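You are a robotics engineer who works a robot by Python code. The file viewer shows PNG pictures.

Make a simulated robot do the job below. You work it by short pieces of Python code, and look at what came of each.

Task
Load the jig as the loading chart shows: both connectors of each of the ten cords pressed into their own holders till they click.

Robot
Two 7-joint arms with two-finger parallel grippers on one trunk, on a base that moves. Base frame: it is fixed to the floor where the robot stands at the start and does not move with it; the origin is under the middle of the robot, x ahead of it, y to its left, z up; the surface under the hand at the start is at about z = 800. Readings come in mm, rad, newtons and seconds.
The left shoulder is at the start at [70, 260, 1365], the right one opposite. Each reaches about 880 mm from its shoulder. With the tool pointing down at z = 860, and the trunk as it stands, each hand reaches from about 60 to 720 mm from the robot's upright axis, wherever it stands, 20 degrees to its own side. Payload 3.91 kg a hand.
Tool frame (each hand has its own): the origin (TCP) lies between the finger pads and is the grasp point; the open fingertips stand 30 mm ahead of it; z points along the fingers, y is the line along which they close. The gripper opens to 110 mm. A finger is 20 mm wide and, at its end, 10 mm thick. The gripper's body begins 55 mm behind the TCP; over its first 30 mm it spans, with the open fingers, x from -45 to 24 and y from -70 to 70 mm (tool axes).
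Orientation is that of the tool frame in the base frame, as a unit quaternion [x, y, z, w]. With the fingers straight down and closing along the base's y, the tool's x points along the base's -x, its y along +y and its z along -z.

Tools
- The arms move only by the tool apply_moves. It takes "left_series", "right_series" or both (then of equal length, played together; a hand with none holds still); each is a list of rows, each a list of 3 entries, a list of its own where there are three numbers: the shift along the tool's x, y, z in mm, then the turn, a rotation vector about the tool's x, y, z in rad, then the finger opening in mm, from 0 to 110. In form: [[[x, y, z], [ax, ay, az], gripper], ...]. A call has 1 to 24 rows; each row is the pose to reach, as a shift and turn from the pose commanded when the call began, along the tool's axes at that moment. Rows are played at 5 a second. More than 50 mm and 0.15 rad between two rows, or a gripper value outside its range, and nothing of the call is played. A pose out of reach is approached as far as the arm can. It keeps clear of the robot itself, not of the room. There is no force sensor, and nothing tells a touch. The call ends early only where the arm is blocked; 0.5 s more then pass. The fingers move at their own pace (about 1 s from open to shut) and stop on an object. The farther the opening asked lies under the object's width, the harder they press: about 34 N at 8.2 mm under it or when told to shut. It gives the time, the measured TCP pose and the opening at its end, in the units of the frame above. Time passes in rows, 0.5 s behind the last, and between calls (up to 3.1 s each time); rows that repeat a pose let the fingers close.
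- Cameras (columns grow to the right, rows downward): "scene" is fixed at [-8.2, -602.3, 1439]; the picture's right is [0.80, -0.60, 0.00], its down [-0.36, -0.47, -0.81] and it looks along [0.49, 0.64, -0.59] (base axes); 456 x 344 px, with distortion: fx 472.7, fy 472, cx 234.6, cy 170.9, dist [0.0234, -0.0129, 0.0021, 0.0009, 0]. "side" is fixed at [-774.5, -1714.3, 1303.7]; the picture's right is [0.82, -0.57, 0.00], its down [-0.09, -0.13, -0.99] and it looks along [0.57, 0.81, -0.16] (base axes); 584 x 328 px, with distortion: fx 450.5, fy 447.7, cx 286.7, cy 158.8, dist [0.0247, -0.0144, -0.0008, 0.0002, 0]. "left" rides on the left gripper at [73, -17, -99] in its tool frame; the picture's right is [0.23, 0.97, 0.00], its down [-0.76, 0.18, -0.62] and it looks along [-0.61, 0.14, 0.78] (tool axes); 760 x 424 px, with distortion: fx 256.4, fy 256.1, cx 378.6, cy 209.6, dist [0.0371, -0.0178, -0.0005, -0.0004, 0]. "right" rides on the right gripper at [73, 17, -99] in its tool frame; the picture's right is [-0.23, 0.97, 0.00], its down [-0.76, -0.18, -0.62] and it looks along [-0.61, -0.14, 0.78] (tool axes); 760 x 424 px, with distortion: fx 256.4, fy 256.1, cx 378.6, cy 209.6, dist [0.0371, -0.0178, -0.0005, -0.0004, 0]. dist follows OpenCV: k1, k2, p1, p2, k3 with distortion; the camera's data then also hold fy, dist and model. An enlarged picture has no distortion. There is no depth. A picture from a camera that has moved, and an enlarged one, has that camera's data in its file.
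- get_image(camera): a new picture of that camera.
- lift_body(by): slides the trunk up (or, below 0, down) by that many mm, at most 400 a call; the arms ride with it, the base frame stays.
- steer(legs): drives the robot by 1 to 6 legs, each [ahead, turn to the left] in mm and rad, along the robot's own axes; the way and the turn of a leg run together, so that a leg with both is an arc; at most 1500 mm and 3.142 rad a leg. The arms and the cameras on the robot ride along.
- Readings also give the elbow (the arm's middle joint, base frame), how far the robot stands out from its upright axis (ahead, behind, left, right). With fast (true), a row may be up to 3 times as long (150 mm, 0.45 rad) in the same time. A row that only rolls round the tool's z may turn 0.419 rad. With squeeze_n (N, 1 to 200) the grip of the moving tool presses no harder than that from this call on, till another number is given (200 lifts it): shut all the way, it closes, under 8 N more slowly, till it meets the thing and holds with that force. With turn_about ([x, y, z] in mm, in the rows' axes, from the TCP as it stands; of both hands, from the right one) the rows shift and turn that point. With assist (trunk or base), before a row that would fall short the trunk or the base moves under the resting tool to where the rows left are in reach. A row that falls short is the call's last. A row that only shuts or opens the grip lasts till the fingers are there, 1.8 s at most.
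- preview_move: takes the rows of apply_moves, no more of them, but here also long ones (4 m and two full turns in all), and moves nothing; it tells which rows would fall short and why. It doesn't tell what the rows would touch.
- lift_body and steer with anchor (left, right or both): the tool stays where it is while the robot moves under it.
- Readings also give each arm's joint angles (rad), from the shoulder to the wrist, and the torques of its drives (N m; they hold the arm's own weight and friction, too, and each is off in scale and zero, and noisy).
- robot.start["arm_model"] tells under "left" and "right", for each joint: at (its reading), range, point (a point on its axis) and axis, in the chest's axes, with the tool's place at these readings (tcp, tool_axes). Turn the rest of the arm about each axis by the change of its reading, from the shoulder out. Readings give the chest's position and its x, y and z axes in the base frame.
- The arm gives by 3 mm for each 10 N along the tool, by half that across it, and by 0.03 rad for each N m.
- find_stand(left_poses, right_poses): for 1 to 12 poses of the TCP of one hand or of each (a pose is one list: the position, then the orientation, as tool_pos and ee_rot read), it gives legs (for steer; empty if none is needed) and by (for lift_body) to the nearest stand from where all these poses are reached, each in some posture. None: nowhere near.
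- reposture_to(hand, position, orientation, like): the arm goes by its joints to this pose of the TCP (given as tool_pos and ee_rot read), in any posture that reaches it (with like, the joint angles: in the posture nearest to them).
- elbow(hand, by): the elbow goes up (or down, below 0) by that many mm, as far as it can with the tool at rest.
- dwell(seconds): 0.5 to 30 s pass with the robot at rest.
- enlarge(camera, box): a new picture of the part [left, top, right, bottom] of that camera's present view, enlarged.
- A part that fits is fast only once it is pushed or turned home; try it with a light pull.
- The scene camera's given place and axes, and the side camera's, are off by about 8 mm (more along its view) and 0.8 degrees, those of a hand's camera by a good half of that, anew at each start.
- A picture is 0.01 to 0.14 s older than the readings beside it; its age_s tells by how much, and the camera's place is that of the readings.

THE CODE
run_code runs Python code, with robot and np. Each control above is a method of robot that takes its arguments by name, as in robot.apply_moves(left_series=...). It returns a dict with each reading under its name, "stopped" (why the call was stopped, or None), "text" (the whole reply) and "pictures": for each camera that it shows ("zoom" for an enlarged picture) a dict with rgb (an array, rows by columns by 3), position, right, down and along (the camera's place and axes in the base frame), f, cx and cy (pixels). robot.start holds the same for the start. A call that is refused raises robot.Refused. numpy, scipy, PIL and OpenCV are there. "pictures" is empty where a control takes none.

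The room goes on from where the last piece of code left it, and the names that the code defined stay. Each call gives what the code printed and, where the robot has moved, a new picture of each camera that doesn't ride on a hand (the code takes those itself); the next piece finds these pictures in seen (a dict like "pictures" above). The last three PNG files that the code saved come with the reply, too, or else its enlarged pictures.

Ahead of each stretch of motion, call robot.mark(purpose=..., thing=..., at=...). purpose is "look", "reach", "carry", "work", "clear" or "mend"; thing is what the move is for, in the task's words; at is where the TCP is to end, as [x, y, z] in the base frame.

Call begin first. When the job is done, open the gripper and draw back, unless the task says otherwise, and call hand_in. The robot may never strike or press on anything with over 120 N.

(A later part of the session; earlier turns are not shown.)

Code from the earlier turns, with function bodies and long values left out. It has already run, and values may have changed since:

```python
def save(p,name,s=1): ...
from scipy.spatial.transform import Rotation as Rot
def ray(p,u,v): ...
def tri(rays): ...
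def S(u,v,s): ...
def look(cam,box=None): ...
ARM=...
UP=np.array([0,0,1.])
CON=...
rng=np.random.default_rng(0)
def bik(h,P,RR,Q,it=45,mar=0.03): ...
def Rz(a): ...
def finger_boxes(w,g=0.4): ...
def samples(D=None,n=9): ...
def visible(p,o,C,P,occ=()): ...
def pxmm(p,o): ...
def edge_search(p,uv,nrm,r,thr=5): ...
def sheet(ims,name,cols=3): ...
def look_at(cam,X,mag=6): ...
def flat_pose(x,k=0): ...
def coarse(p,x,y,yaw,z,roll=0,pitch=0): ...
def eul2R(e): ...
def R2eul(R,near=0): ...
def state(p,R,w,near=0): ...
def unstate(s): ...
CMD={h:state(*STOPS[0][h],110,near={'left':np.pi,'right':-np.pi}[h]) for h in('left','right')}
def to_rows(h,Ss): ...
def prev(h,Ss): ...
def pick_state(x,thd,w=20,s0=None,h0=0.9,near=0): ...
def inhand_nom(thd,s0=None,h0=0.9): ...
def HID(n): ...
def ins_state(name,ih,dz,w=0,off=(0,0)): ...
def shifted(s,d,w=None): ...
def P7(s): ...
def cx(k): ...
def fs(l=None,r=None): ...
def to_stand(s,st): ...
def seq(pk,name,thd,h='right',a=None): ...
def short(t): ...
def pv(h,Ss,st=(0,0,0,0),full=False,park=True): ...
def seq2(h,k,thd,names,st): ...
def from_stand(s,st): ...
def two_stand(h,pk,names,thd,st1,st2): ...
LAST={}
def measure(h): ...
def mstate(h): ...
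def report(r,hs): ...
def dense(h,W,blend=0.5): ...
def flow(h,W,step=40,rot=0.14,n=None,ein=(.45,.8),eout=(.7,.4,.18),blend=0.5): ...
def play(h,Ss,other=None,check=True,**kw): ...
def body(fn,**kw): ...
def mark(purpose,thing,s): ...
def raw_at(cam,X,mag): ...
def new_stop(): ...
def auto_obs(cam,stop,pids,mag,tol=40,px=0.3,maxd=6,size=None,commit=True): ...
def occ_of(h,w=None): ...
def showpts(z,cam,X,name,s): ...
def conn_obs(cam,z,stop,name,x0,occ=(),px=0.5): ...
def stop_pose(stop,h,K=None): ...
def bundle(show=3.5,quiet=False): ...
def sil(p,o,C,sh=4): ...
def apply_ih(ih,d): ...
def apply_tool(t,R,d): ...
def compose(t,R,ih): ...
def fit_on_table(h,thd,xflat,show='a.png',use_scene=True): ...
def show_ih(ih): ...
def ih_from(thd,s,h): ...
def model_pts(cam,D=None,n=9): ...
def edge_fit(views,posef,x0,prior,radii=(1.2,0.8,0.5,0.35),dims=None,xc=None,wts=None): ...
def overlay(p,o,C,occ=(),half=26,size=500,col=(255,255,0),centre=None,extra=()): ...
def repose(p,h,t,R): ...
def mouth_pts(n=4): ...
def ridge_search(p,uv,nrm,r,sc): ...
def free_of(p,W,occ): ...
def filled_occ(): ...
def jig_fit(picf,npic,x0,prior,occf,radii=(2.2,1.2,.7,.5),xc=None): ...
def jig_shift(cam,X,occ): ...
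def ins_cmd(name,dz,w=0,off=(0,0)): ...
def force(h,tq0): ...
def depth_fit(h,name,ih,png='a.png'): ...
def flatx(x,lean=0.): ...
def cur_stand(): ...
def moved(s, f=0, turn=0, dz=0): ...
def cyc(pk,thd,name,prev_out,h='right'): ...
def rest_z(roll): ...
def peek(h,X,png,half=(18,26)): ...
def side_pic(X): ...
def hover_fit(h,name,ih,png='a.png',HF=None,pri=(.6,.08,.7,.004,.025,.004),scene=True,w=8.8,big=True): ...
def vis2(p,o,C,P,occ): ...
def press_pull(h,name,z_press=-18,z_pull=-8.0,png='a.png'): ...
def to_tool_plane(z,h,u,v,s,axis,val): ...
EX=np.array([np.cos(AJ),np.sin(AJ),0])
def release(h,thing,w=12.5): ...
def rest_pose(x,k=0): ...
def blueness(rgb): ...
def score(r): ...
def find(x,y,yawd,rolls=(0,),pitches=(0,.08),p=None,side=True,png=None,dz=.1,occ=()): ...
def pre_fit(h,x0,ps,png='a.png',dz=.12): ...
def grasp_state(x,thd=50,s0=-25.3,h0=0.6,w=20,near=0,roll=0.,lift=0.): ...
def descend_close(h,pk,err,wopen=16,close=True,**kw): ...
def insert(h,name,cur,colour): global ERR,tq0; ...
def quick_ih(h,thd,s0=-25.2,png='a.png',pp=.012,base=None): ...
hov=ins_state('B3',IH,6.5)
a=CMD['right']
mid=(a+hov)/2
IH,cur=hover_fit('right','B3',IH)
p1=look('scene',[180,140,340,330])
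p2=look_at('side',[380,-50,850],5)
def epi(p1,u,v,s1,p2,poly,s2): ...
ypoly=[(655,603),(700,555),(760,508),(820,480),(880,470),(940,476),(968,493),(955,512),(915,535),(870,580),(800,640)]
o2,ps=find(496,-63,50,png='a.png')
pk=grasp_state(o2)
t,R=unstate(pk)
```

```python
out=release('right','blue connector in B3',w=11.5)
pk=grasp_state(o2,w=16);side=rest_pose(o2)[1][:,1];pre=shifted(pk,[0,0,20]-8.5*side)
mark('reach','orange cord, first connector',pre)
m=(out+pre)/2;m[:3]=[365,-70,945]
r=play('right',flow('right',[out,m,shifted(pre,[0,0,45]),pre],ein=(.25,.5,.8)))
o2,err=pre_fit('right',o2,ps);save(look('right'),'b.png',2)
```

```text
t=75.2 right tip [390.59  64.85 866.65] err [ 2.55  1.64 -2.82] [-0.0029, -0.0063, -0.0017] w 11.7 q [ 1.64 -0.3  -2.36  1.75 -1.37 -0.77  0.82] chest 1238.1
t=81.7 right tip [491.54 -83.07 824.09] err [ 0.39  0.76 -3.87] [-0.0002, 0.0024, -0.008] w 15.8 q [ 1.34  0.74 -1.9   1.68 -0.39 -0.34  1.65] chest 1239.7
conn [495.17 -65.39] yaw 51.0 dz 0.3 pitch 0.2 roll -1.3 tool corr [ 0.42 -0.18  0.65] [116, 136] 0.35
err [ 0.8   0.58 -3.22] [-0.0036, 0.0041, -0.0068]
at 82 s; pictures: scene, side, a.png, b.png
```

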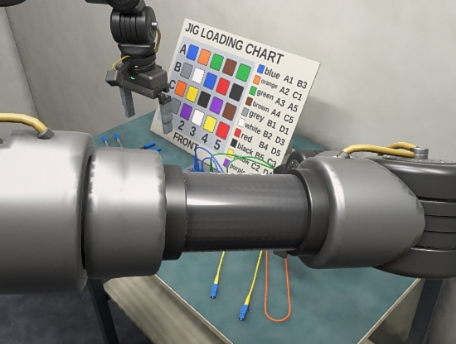

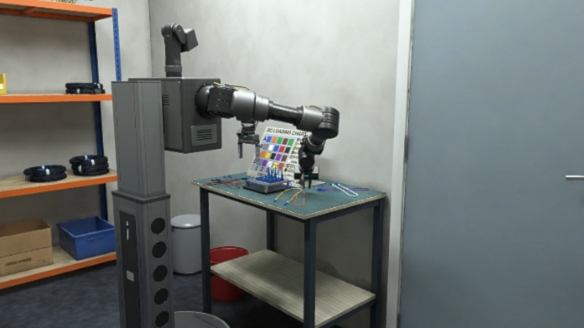

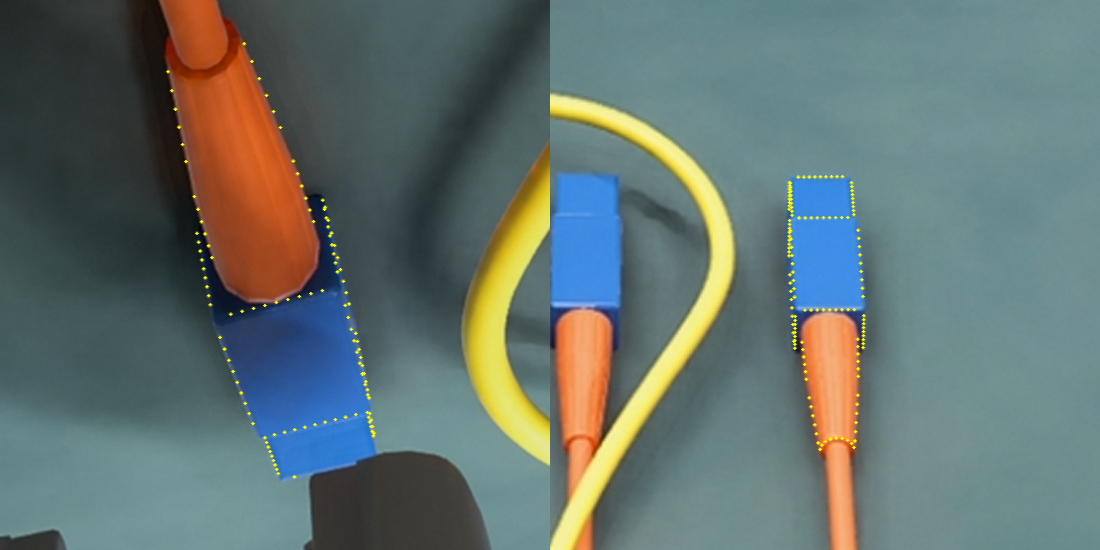

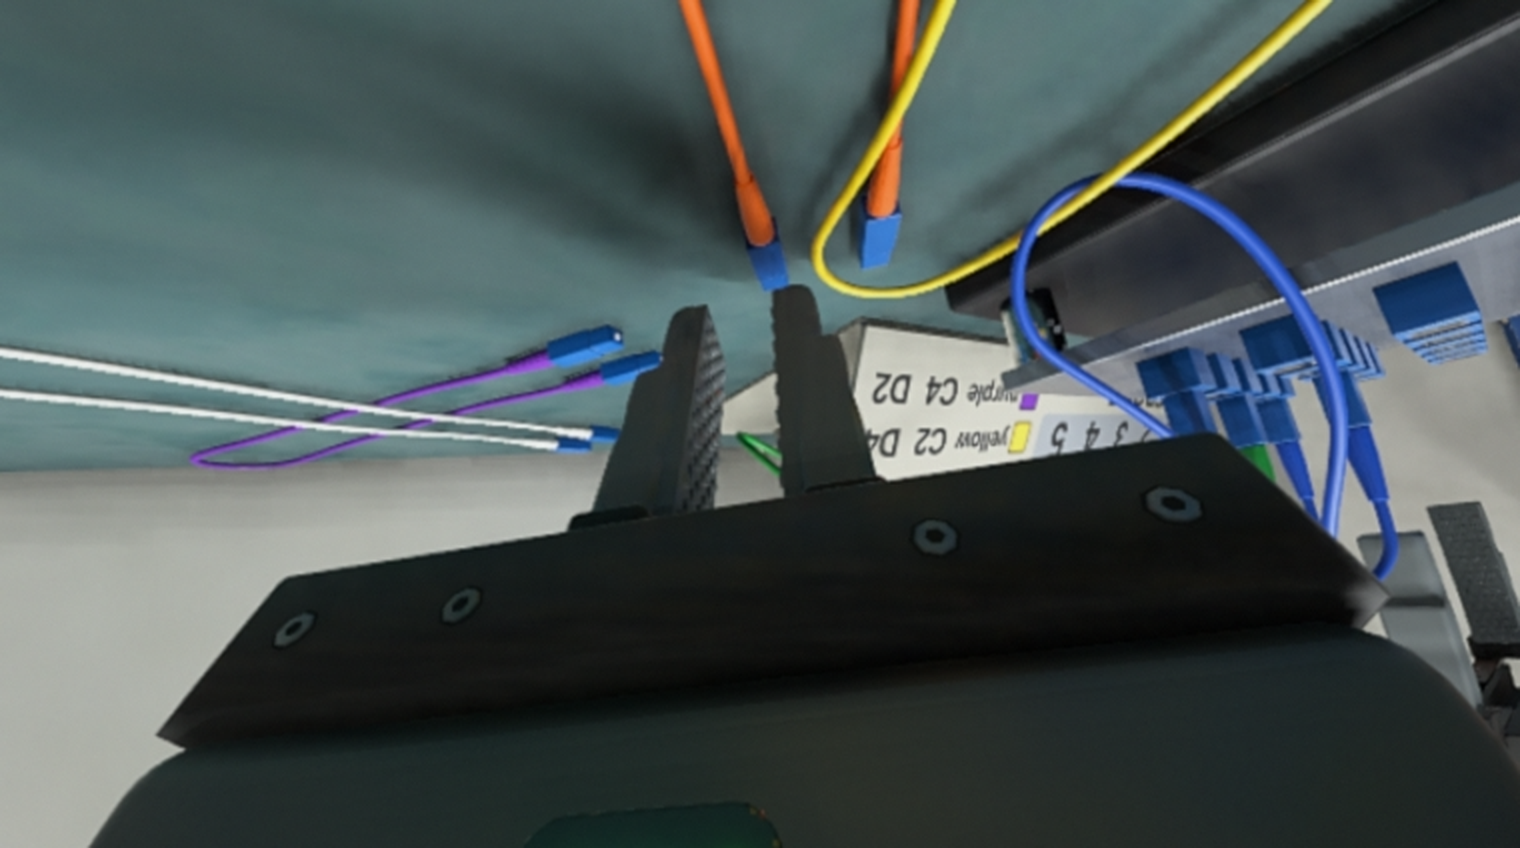

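```python
pk=grasp_state(o2,w=16);mark('reach','orange cord, first connector',pk)
tg=pk-err
r=play('right',[shifted(tg,[0,0,12.5]-8.3*side),shifted(tg,[0,0,9.2]-6.5*side),shifted(tg,[0,0,8.6]-1*side),shifted(tg,[0,0,4]),shifted(tg,[0,0,.6]),tg,shifted(tg,0,0)])
print((mstate('right')-pk)[:6]);IH=quick_ih('right',50,png='c.png');assert 7.3<r['right_gripper_width']<9
EJ={'right':np.array([1,0.3,-2,0,0,0,0.]),'left':np.zeros(7)}
hov=ins_state('A2',IH,5.5)-EJ['right'];a=CMD['right'];mark('carry','orange cord, first connector',hov)
m1=a+(hov-a)*.55;m1[:3]=[425,-25,985];m2=shifted(hov,-50*EX+[0,0,95]);m3=shifted(hov,-42*EX+[0,0,6])
r=play('right',flow('right',[shifted(a,[0,0,70]),m1,m2,m3,hov],eout=(.5,.35,.25,.15)))
IH,cur=hover_fit('right','A2',IH)
```

```text
t=83.6 right tip [483.12 -79.16 806.26] err [-0.72 -0.19 -4.46] [-0.0034, 0.0061, -0.0065] w 7.8 q [ 1.3   0.73 -1.92  1.67 -0.34 -0.37  1.62] chest 1241.9
[-1.53 -0.77 -1.24  0.    0.    0.  ]
in hand [64] 0.28 slant 50.24 deg, finger corner s -26.38 h 1.72, nose y 0.10, yaw 0.06 roll 0.00
t=90.3 right tip [409.89  90.04 883.73] err [ 2.44  0.24 -1.07] [-0.0008, -0.0042, 0.0031] w 7.8 q [ 1.68 -0.29 -2.3   1.66 -1.29 -0.72  0.65] chest 1236.6
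tool corr [-0.84 -0.2  -0.21] [0.0, -0.0005, -0.0006] [50, 2] 0.41
in hand d [ 0.48 -0.17 -0.33] [-0.0, -0.01, -0.008] depth 0.11 [56, 41, 46] 0.47 slant 50.79 deg, finger corner s -26.88 h 2.12, nose y -0.24, yaw -0.42 roll 0.03
NOSE from A2 ahead 0.67 left 0.06 up 5.62 | tilt about ahead 0.012 left 0.013 up -0.001
at 90 s; pictures: scene, side, c.png, a.png, b.png
```

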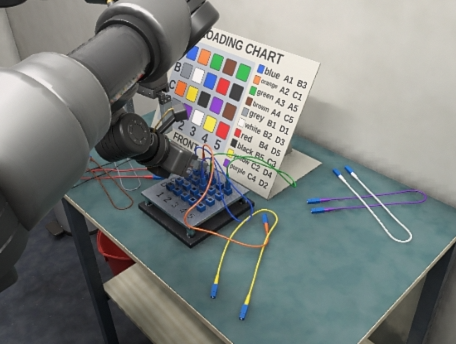

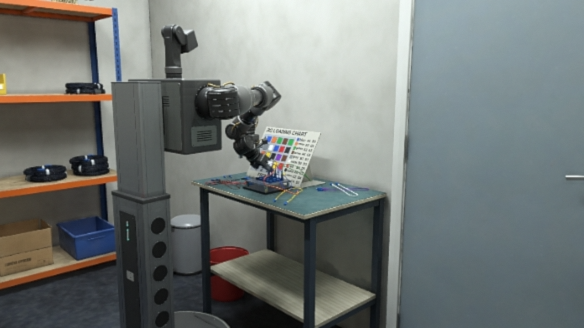

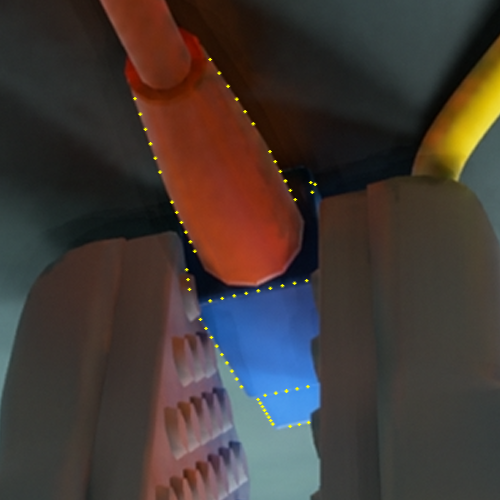

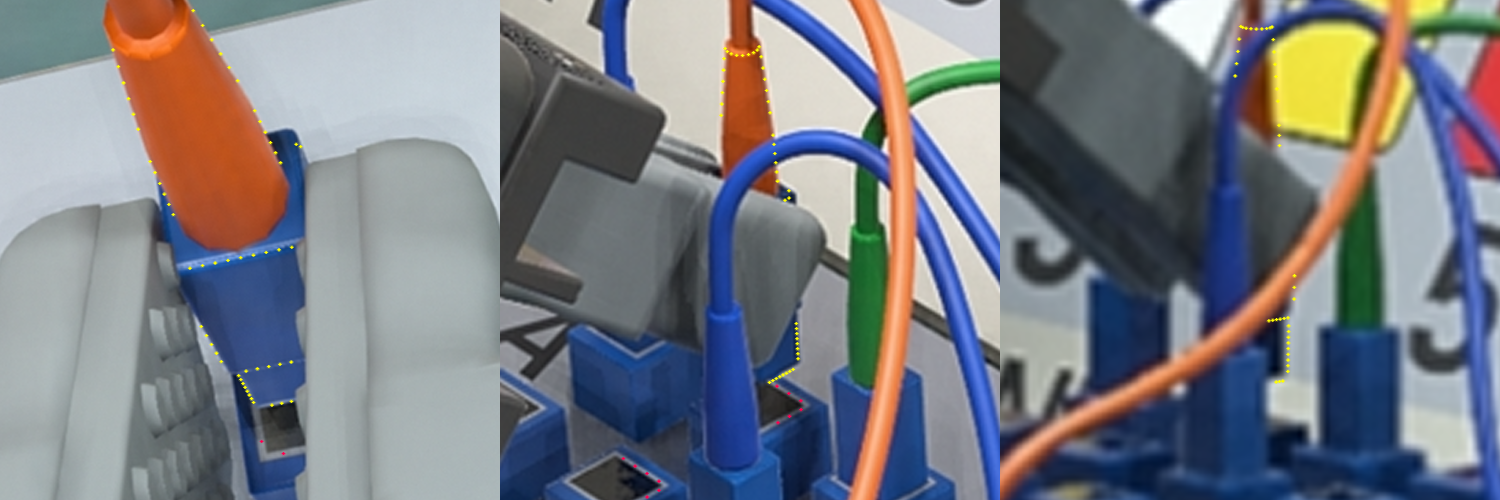

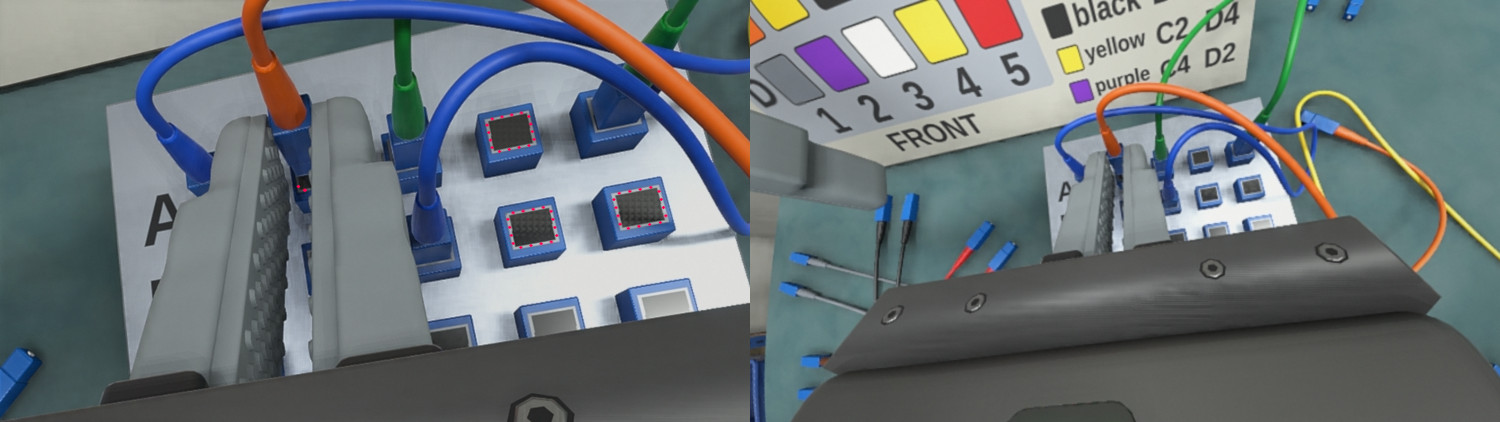

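```python
insert('right','A2',cur,'orange')
save(look('scene',[160,135,320,325]),'c.png',3)
```

```text
t=91.6 right tip [409.68  89.95 874.52] err [ 3.16  0.12 -0.1 ] [-0.0015, 0.0012, 0.002] w 7.8 q [ 1.63 -0.29 -2.3   1.64 -1.33 -0.76  0.66] chest 1236.7
force [-1.62 -1.43 -4.06]
nose from A2 ahead -0.34 left -0.05 up -3.80 | tilt -0.000 -0.005 -0.001 [61] 0.33 lag [-0.42 -0.09  0.68]
t=93.6 right tip [409.57  89.39 866.77] err [ 3.05 -0.44 -4.35] [-0.0019, -0.0092, 0.0024] w 7.8 q [ 1.6  -0.27 -2.26  1.62 -1.35 -0.78  0.62] chest 1235.9
force [-3.89 -2.14  4.67]
nose from A2 ahead -0.11 left 0.04 up -10.86 | tilt 0.000 0.007 -0.001 [67, 2] 0.32 lag [ 0.01  0.04 -2.83]
SEATED A2
at 98 s; pictures: scene, side, b.png, a.png, c.png
```

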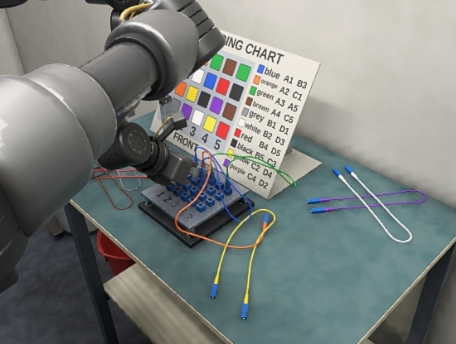

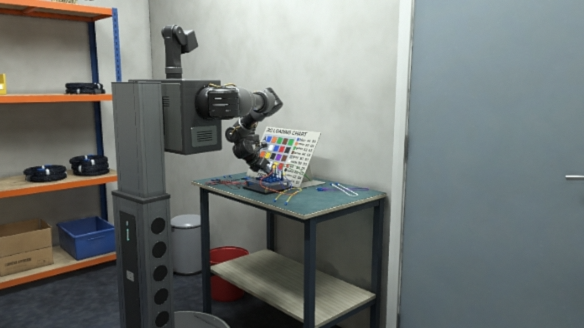

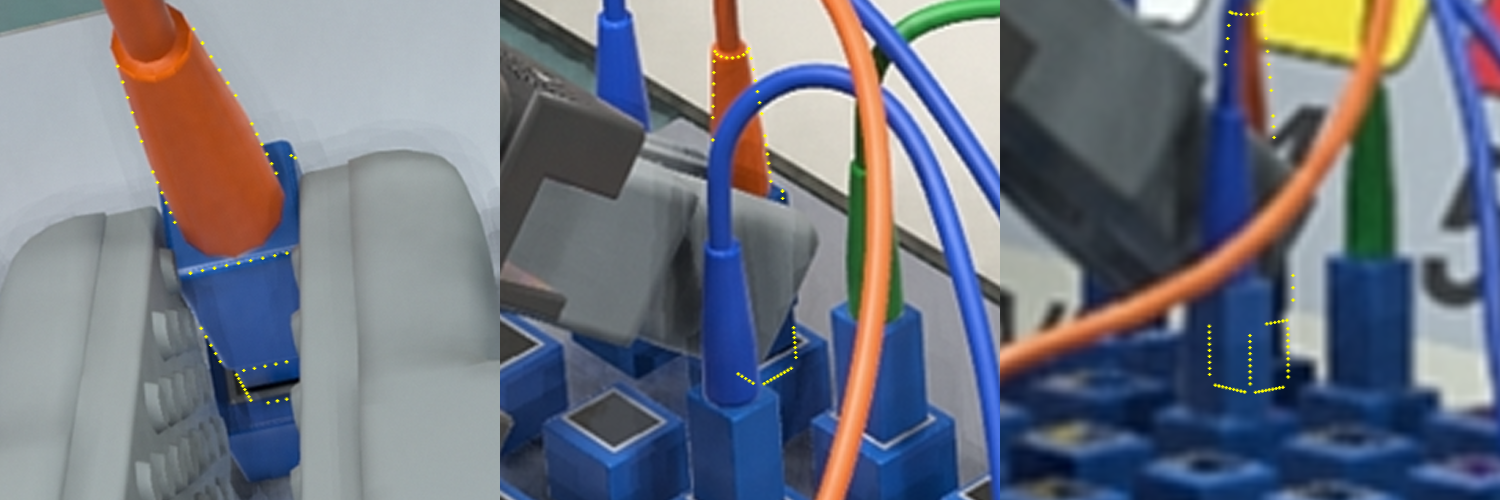

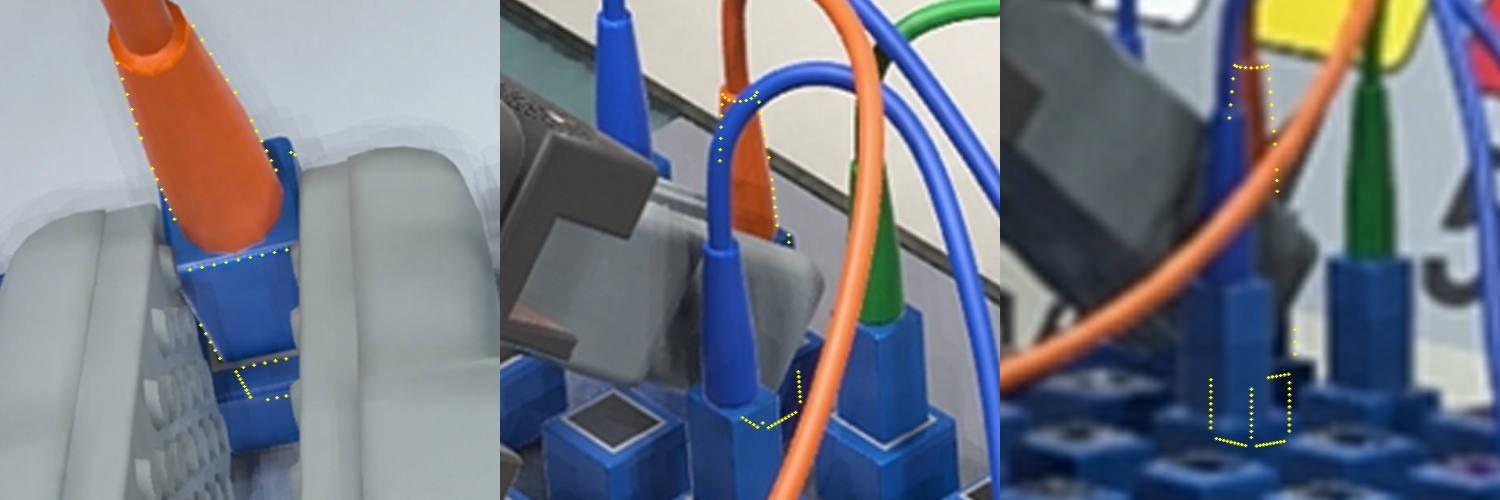

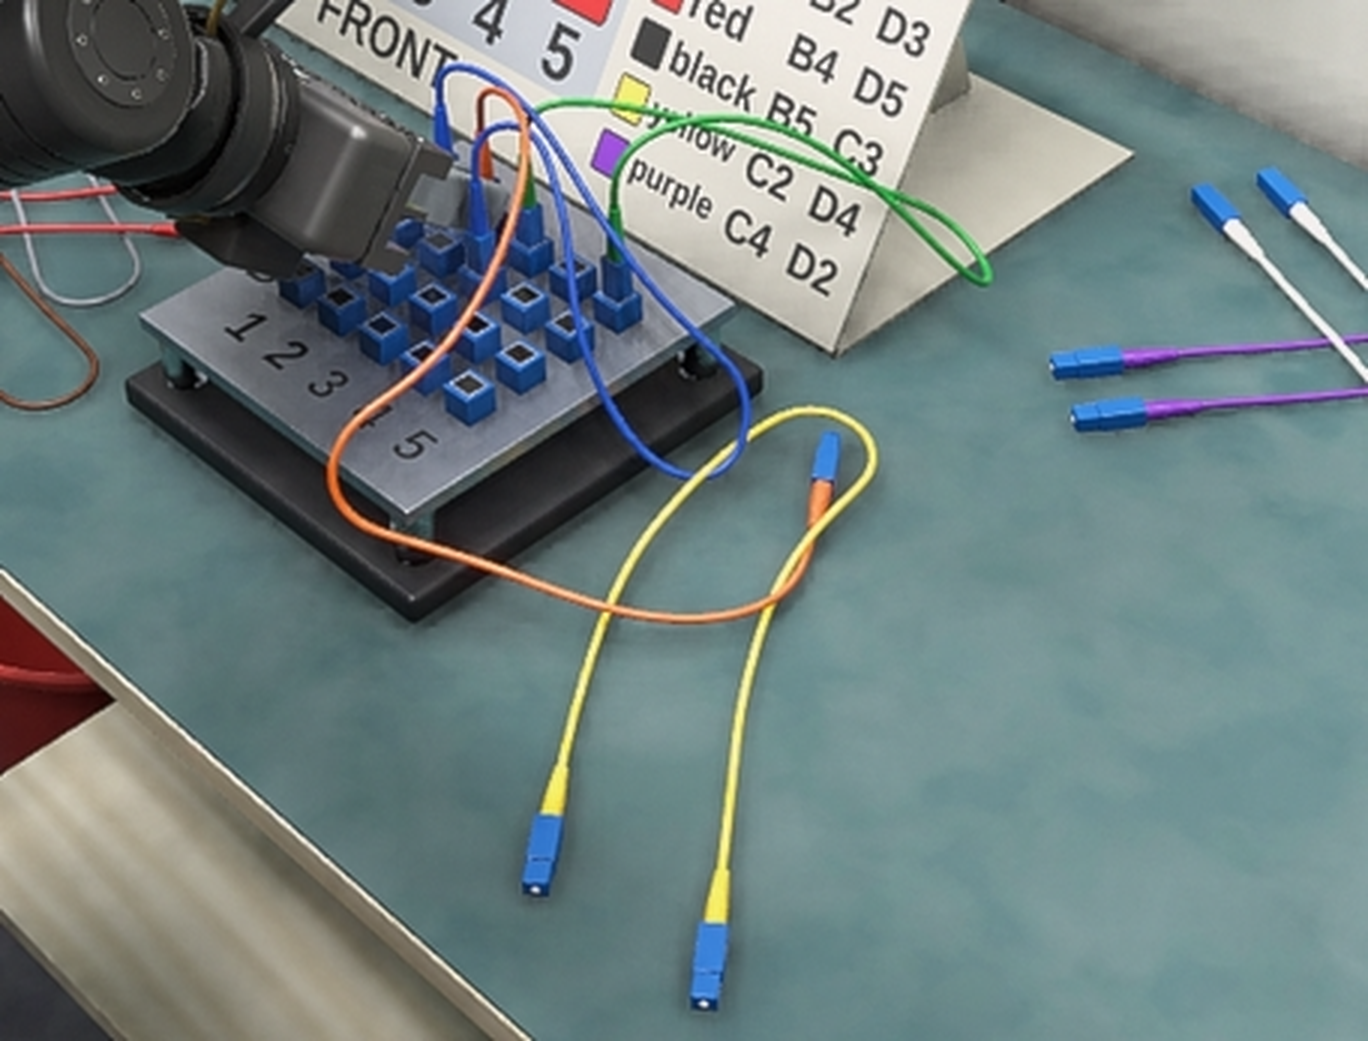

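```python
def rx(k): x,y,a=CON[k];return [x,y,np.radians(a),0,0,0]
def pv2(h,Ss,other):
    o='left' if h=='right' else 'right';return short(robot.preview_move(**{h+'_series':to_rows(h,Ss),o+'_series':to_rows(o,[other]*len(Ss))})['text'])
b=cur_stand();print(b,CMD['left'])
def rel(x,y,z,psi,tau=0,w=20):
    b=cur_stand();return np.r_[Rz(b[2])@[x,y,0]+[b[0],b[1],z],psi+b[2],tau,0,w]
parkR=rel(470,-330,960,-0.8,0.2)
def cyc(pk,thd,name,prev_out):
    up=shifted(pk,[0,0,60]);m=(prev_out+up)/2;m[2]=950;ins=ins_state(name,inhand_nom(thd),-18);m2=(up+ins)/2;m2[2]=980
    return [m,up,pk,m2,shifted(ins,-40*EX+[0,0,50]),ins],shifted(ins,-42*EX+42*UP)
for turn in(-0.2,-0.32):
  for dz in(0,70,140):
    a=CMD['left'];S1,o1=cyc(grasp_state(rx('brown'),near=-1.5),50,'A4',a);S2,o2_=cyc(grasp_state(rx('black'),near=3),50,'B5',o1);S3,o3=cyc(grasp_state(rx('grey'),near=-1.5),50,'B1',o2_)
    Ss=[moved(s,0,turn,dz) for s in S1+S2+S3];Ss=[a+(Ss[1]-a)*.3,a+(Ss[1]-a)*.65]+Ss[1:]
    try: print(turn,dz,pv2('left',Ss[:8],parkR),'|',pv2('left',Ss[:13],parkR))
    except Exception as e: print(turn,dz,pv2('left',Ss[:8],parkR),e)
```

```text
[-161.2   -41.7     0.25] [375.93 250.68 923.59   3.39   0.     0.   110.  ]
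-0.2 0 L3,4,5,6:j5, 7 | L3,4,5,6:j5, 7
-0.2 70 L3,4,5,6:j5, 7 | L3,4,5,6:j5, 7
-0.2 140 L3,4,5,6:j5, 7 | L3,4,5,6:j5, 7
-0.32 0 L3,4,5,6:j5, 7 | L3,4,5,6:j5, 7
-0.32 70 L3,4,5,6:j5, 7 | L3,4,5,6:j5, 7
-0.32 140 L3,4,5,6:j5, 7 | L3,4,5,6:j5, 7
at 98 s; pictures: scene, side
```

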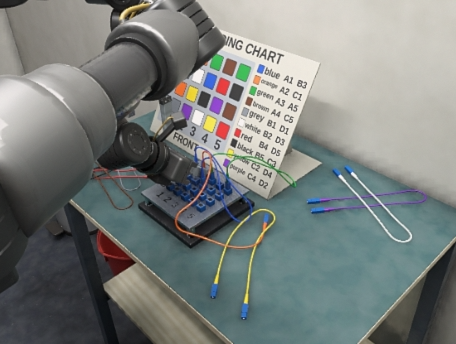

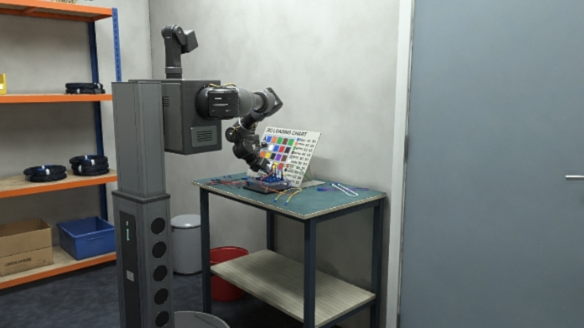

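```python
def table(h,poses,stands,n=16,j7=None):
    P=[];RR=[]
    for s in stands:
        B=Rz(s[2])
        for st_ in poses: p,R=unstate(st_);P.append(B.T@(p-[s[0],s[1],s[3]]));RR.append(B.T@R)
    P=np.repeat(P,n,0);RR=np.repeat(RR,n,0)
    Q=np.array([1.2,.3,-2,1.5,-.9,0,0])+rng.normal(size=(len(P),7))*[.4,.3,.4,.4,.5,.8,1.5]
    Q,e,pts=bik(h,P,RR,Q,mar=0.0);r=ARM[h]['rng'].copy();r[1,0]=-0.3;m=np.minimum(Q-r[:,0],r[:,1]-Q).min(1);m[e>2e-3]=-1;m[Q[:,2]>-1.2]=-1
    m=m.reshape(len(stands),len(poses),n);Q=Q.reshape(len(stands),len(poses),n,7);k=m.argmax(2)
    return m.max(2),np.take_along_axis(Q,k[...,None,None],2)[:,:,0]
def stand_after(f=0,turn=0,dz=0):
    b=cur_stand();return (b[0]+f*np.cos(b[2]),b[1]+f*np.sin(b[2]),b[2]+turn,LAST['chest position'][2]+dz)
opts=[(f,turn,dz) for f in(0,-70) for turn in(0,-.2,-.35) for dz in(0,100,180)]
names=['br50','br60','br70','gy50','gy60','black','red','A4_50','A4_60','D5_50','B1_50','B1_60']
poses=[grasp_state(rx('brown'),t) for t in(50,60,70)]+[grasp_state(rx('grey'),t) for t in(50,60)]+[grasp_state(rx('black')),grasp_state(rx('red'))]+[ins_state(n,inhand_nom(t),-10) for n,t in(('A4',50),('A4',60),('D5',50),('B1',50),('B1',60))]
M,Q=table('left',poses,[stand_after(*o) for o in opts])
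print(' '*20,' '.join('%6s'%n for n in names))
for o,m,q in zip(opts,M,Q): print('%-20s'%(o,),' '.join('%6.2f'%v if v>=0 else '     -' for v in m),q[1],q[7])
```

```text
br50   br60   br70   gy50   gy60  black    red  A4_50  A4_60  D5_50  B1_50  B1_60
(0, 0, 0)              0.11   0.15   0.28   0.18   0.24   0.89   0.84   0.38   0.39   0.34   0.23   0.47 [ 1.63  0.23 -2.41  1.63 -1.22 -0.2  -1.97] [ 0.86  0.08 -1.34  1.66 -0.36 -1.48 -1.51]
(0, 0, 100)            0.15   0.26   0.24   0.32   0.26   0.92   0.89   0.35   0.31   0.33   0.55   0.49 [ 1.35  0.23 -2.3   1.33 -1.2  -0.35 -2.15] [ 0.73  0.05 -1.56  1.41  0.42 -1.24 -2.07]
(0, 0, 180)            0.24   0.32   0.45   0.48   0.21   0.78   0.77   0.29   0.23   0.24   0.49   0.36 [ 1.09  0.22 -2.06  0.97 -1.15 -0.51 -2.45] [ 0.71 -0.01 -1.68  1.13  0.33 -1.04 -1.84]
(0, -0.2, 0)           0.08   0.14   0.22   0.09   0.22   0.70   0.67   0.40   0.38   0.20   0.41   0.37 [ 1.64  0.5  -2.43  1.84 -1.27 -0.31 -1.83] [ 0.84  0.31 -1.43  1.85  0.15 -1.6  -1.8 ]
(0, -0.2, 100)         0.15   0.23   0.33   0.15   0.29   0.96   0.92   0.57   0.44   0.42   0.64   0.35 [ 1.36  0.48 -2.33  1.55 -1.19 -0.42 -1.98] [ 0.91  0.27 -1.7   1.62 -0.07 -1.4  -1.33]
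(0, -0.2, 180)         0.23   0.23   0.43   0.33   0.32   1.05   1.02   0.50   0.42   0.43   0.64   0.08 [ 1.18  0.41 -2.34  1.27 -1.05 -0.42 -2.12] [ 0.78  0.2  -1.79  1.34  0.34 -1.21 -1.61]
(0, -0.35, 0)          0.06   0.06   0.23   0.03   0.24   0.59   0.55   0.07   0.29   0.06   0.34   0.27 [ 1.56  0.78 -2.3   1.96 -1.41 -0.42 -1.77] [ 1.65 -0.09 -2.4   1.91 -1.4  -0.86  0.9 ]
(0, -0.35, 100)        0.10   0.24   0.31   0.27   0.34   0.85   0.81   0.54   0.44   0.33   0.52   0.37 [ 1.31  0.71 -2.27  1.68 -1.23 -0.51 -1.92] [ 0.94  0.38 -1.62  1.7  -0.79 -1.47 -0.59]
(0, -0.35, 180)        0.24   0.37   0.48   0.39   0.31   0.97   1.09   0.65   0.30   0.50   0.52   0.32 [ 1.08  0.65 -2.16  1.39 -1.1  -0.56 -2.11] [ 0.79  0.35 -1.84  1.47  0.45 -1.3  -1.58]
(-70, 0, 0)            0.11   0.19   0.30   0.19   0.16   0.89   0.87   0.30   0.34   0.34   0.53   0.56 [ 1.54  0.22 -2.27  1.26 -1.28 -0.17 -2.28] [ 1.21 -0.   -1.61  1.36 -0.84 -1.11 -0.79]
(-70, 0, 100)          0.18   0.26   0.35   0.18      -   0.77   0.75   0.29   0.29   0.33   0.52   0.47 [ 1.32  0.13 -2.31  0.94 -1.14 -0.19 -2.4 ] [ 1.01 -0.01 -1.71  1.17 -0.27 -1.05 -1.27]
(-70, 0, 180)          0.24   0.18   0.32      -      -   0.54   0.57   0.20   0.16   0.22   0.41   0.39 [ 1.06 -0.03 -2.38  0.39 -1.   -0.05 -2.62] [ 0.8  -0.1  -1.63  0.84  0.1  -0.85 -1.67]
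(-70, -0.2, 0)         0.01   0.18   0.21   0.17   0.27   0.95   0.91   0.47   0.59   0.13   0.39   0.61 [ 1.62  0.48 -2.39  1.55 -1.23 -0.21 -2.08] [ 1.02  0.24 -1.29  1.58 -0.99 -1.34 -0.83]
(-70, -0.2, 100)       0.18   0.27   0.39   0.28   0.26   1.07   1.05   0.56   0.52   0.51   0.68   0.67 [ 1.31  0.46 -2.19  1.24 -1.2  -0.36 -2.27] [ 0.84  0.26 -1.49  1.42  0.06 -1.22 -1.65]
(-70, -0.2, 180)       0.27   0.25   0.45   0.16      -   0.92   0.90   0.43   0.42   0.46   0.62   0.60 [ 1.16  0.33 -2.32  0.93 -1.   -0.25 -2.34] [ 0.99  0.13 -1.92  1.13 -0.16 -1.02 -1.03]
(-70, -0.35, 0)        0.02   0.17   0.27   0.15   0.26   0.83   0.79   0.50   0.50   0.31   0.26   0.49 [ 1.63  0.71 -2.39  1.7  -1.26 -0.29 -2.01] [ 0.76  0.4  -1.33  1.77  0.83 -1.51 -2.48]
(-70, -0.35, 100)      0.19   0.28   0.37   0.36   0.33   1.09   1.05   0.71   0.67   0.53   0.72   0.38 [ 1.31  0.68 -2.2   1.41 -1.18 -0.41 -2.17] [ 0.76  0.43 -1.44  1.56  0.25 -1.3  -1.76]
(-70, -0.35, 180)      0.17   0.41   0.39   0.25   0.19   1.02   1.10   0.60   0.59   0.61   0.37   0.25 [ 1.11  0.58 -2.15  1.11 -1.03 -0.4  -2.32] [ 1.    0.3  -1.95  1.3  -0.2  -1.13 -0.89]
at 98 s; pictures: none, as the robot has not moved
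```

```python
def pvf(h,Ss,other):
    o='left' if h=='right' else 'right';return robot.preview_move(**{h+'_series':to_rows(h,Ss),o+'_series':to_rows(o,[other]*len(Ss))})['text']
for f,turn,dz in((0,-.22,120),(0,-.22,180),(0,-.32,180)):
  for thd in(50,57,64):
    a=CMD['left'];S1,o1=cyc(grasp_state(rx('brown'),thd,near=-1.5),thd,'A4',a);Ss=[moved(s,f,turn,dz) for s in S1]
    Ss=[a+(Ss[1]-a)*t for t in(.25,.5,.75)]+Ss[1:]
    print(turn,dz,thd,pvf('left',Ss,parkR)[:150])
```

```text
-0.22 120 50 left hand would fall short: row 3, 4, 5, 6, 7 (row 3: joint 5, 7 at its end (1 is at the shoulder); short by 36.0 mm and 2.321 rad; another posture of
-0.22 120 57 left hand would fall short: row 3, 4, 5, 6, 7, 8 (row 3: joint 5, 7 at its end (1 is at the shoulder); short by 36.0 mm and 2.304 rad; another posture
-0.22 120 64 left hand would fall short: row 3, 4, 5, 6, 7, 8 (row 3: joint 5, 7 at its end (1 is at the shoulder); short by 36.0 mm and 2.269 rad; another posture
-0.22 180 50 left hand would fall short: row 3, 4, 5, 6, 7 (row 3: joint 5, 7 at its end (1 is at the shoulder); short by 38.0 mm and 2.234 rad; another posture of
-0.22 180 57 left hand would fall short: row 3, 4, 5, 6, 7 (row 3: joint 5, 7 at its end (1 is at the shoulder); short by 38.0 mm and 2.217 rad; another posture of
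-0.22 180 64 left hand would fall short: row 3, 4, 5, 6, 7, 8 (row 3: joint 5, 7 at its end (1 is at the shoulder); short by 39.0 mm and 2.164 rad; another posture
-0.32 180 50 left hand would fall short: row 3, 4, 5, 6, 7 (row 3: joint 5, 7 at its end (1 is at the shoulder); short by 45.0 mm and 2.339 rad; another posture of
-0.32 180 57 left hand would fall short: row 3, 4, 5, 6, 7 (row 3: joint 5, 7 at its end (1 is at the shoulder); short by 45.0 mm and 2.304 rad; another posture of
-0.32 180 64 left hand would fall short: row 3, 4, 5, 6, 7, 8 (row 3: joint 5, 7 at its end (1 is at the shoulder); short by 45.0 mm and 2.269 rad; another posture
at 98 s; pictures: scene, side
```

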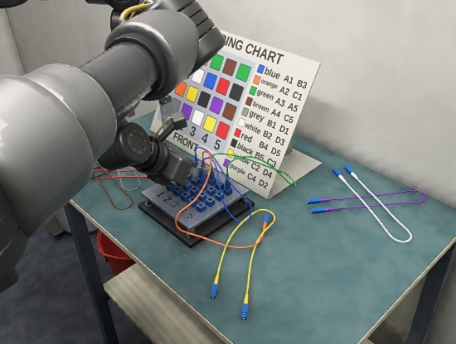

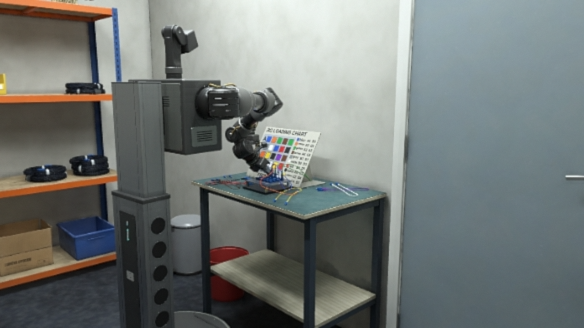

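```python
def to_rows(h,Ss):
    p0,R0_=unstate(CMD[h]);rows=[];last=np.zeros(3)
    for s in Ss:
        p,R=unstate(s);v=Rot.from_matrix(R0_.T@R).as_rotvec();n=np.linalg.norm(v)
        if n>1e-6:
            v2=v*(n-2*np.pi)/n
            if np.linalg.norm(v2-last)<np.linalg.norm(v-last): v=v2
        last=v;rows.append([(R0_.T@(p-p0)).tolist(),v.tolist(),float(np.clip(s[6],0,110))])
    return rows
def lin(a,b,n): return [a+(b-a)*t for t in np.linspace(0,1,n+1)[1:]]
for f,turn,dz in((0,-.22,120),(0,-.22,180),(0,-.32,180)):
  res=[]
  for thd in(50,57,64):
    a=CMD['left'];S1,o1=cyc(grasp_state(rx('brown'),thd,near=-1.5),thd,'A4',a);Ss=[moved(s,f,turn,dz) for s in S1]
    Ss=lin(a,Ss[1],12)+Ss[2:3]+lin(Ss[2],Ss[3],3)+lin(Ss[3],Ss[4],3)+Ss[5:]
    res.append((thd,pv2('left',Ss,parkR)))
  print(turn,dz,res)
```

```text
-0.22 120 [(50, 'ok'), (57, 'ok'), (64, 'ok')]
-0.22 180 [(50, 'ok'), (57, 'ok'), (64, 'ok')]
-0.32 180 [(50, 'ok'), (57, 'ok'), (64, 'ok')]
at 98 s; pictures: scene, side
```

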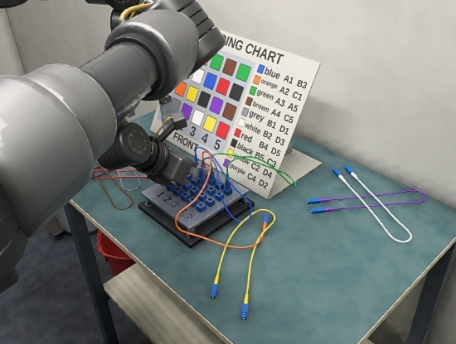

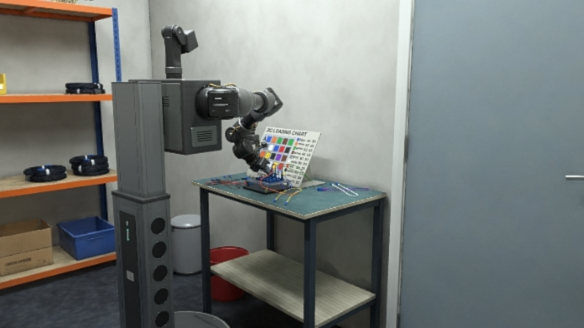

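```python
out=release('right','orange connector in A2',w=11.2)
parkR=rel(520,-300,985,-0.5,0.15,w=20);mark('clear','right hand away from the jig',parkR)
r=play('right',flow('right',[out,shifted(out,-15*EX+[0,0,75]),parkR],ein=(.25,.5,.8),eout=(.7,.35)))
pk=grasp_state(rx('brown'),55,near=-1.5);mark('reach','brown cord, first connector',shifted(pk,[0,0,20]))
r=body(robot.lift_body,by=150);r=body(robot.steer,legs=[[0,-0.24]]);print(CMD)
save(look('scene',[50,125,175,215]),'a.png',3);save(look('scene',[135,130,290,260]),'b.png',3);save(look('left'),'c.png',2)
```

```text
t=98.8 right tip [409.13  89.94 869.41] err [ 2.61  0.11 -1.71] [-0.0009, -0.0033, -0.0021] w 10.8 q [ 1.6  -0.27 -2.26  1.62 -1.35 -0.78  0.62] chest 1235.3
t=102.3 right tip [ 418.31 -205.68  980.18] err [ 1.76 -2.76 -4.82] [-0.0028, -0.0081, 0.0007] w 19.5 q [ 2.05  0.63 -2.21  1.96 -1.14  0.09  0.2 ] chest 1236.5
base [-161.9, -41.2, 0.25] chest [-160.6, -41.8, 1384.9] None
base [-163.1, -42.7, 0.009] chest [-161.1, -40.3, 1385.2] None
{'left': array([ 430.35,  116.58, 1073.71,    3.16,    0.  ,   -0.  ,  110.  ]), 'right': array([ 361.62, -332.55, 1134.87,   -0.49,    0.15,   -0.  ,   20.  ])}
at 107 s; pictures: scene, side, a.png, b.png, c.png
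```

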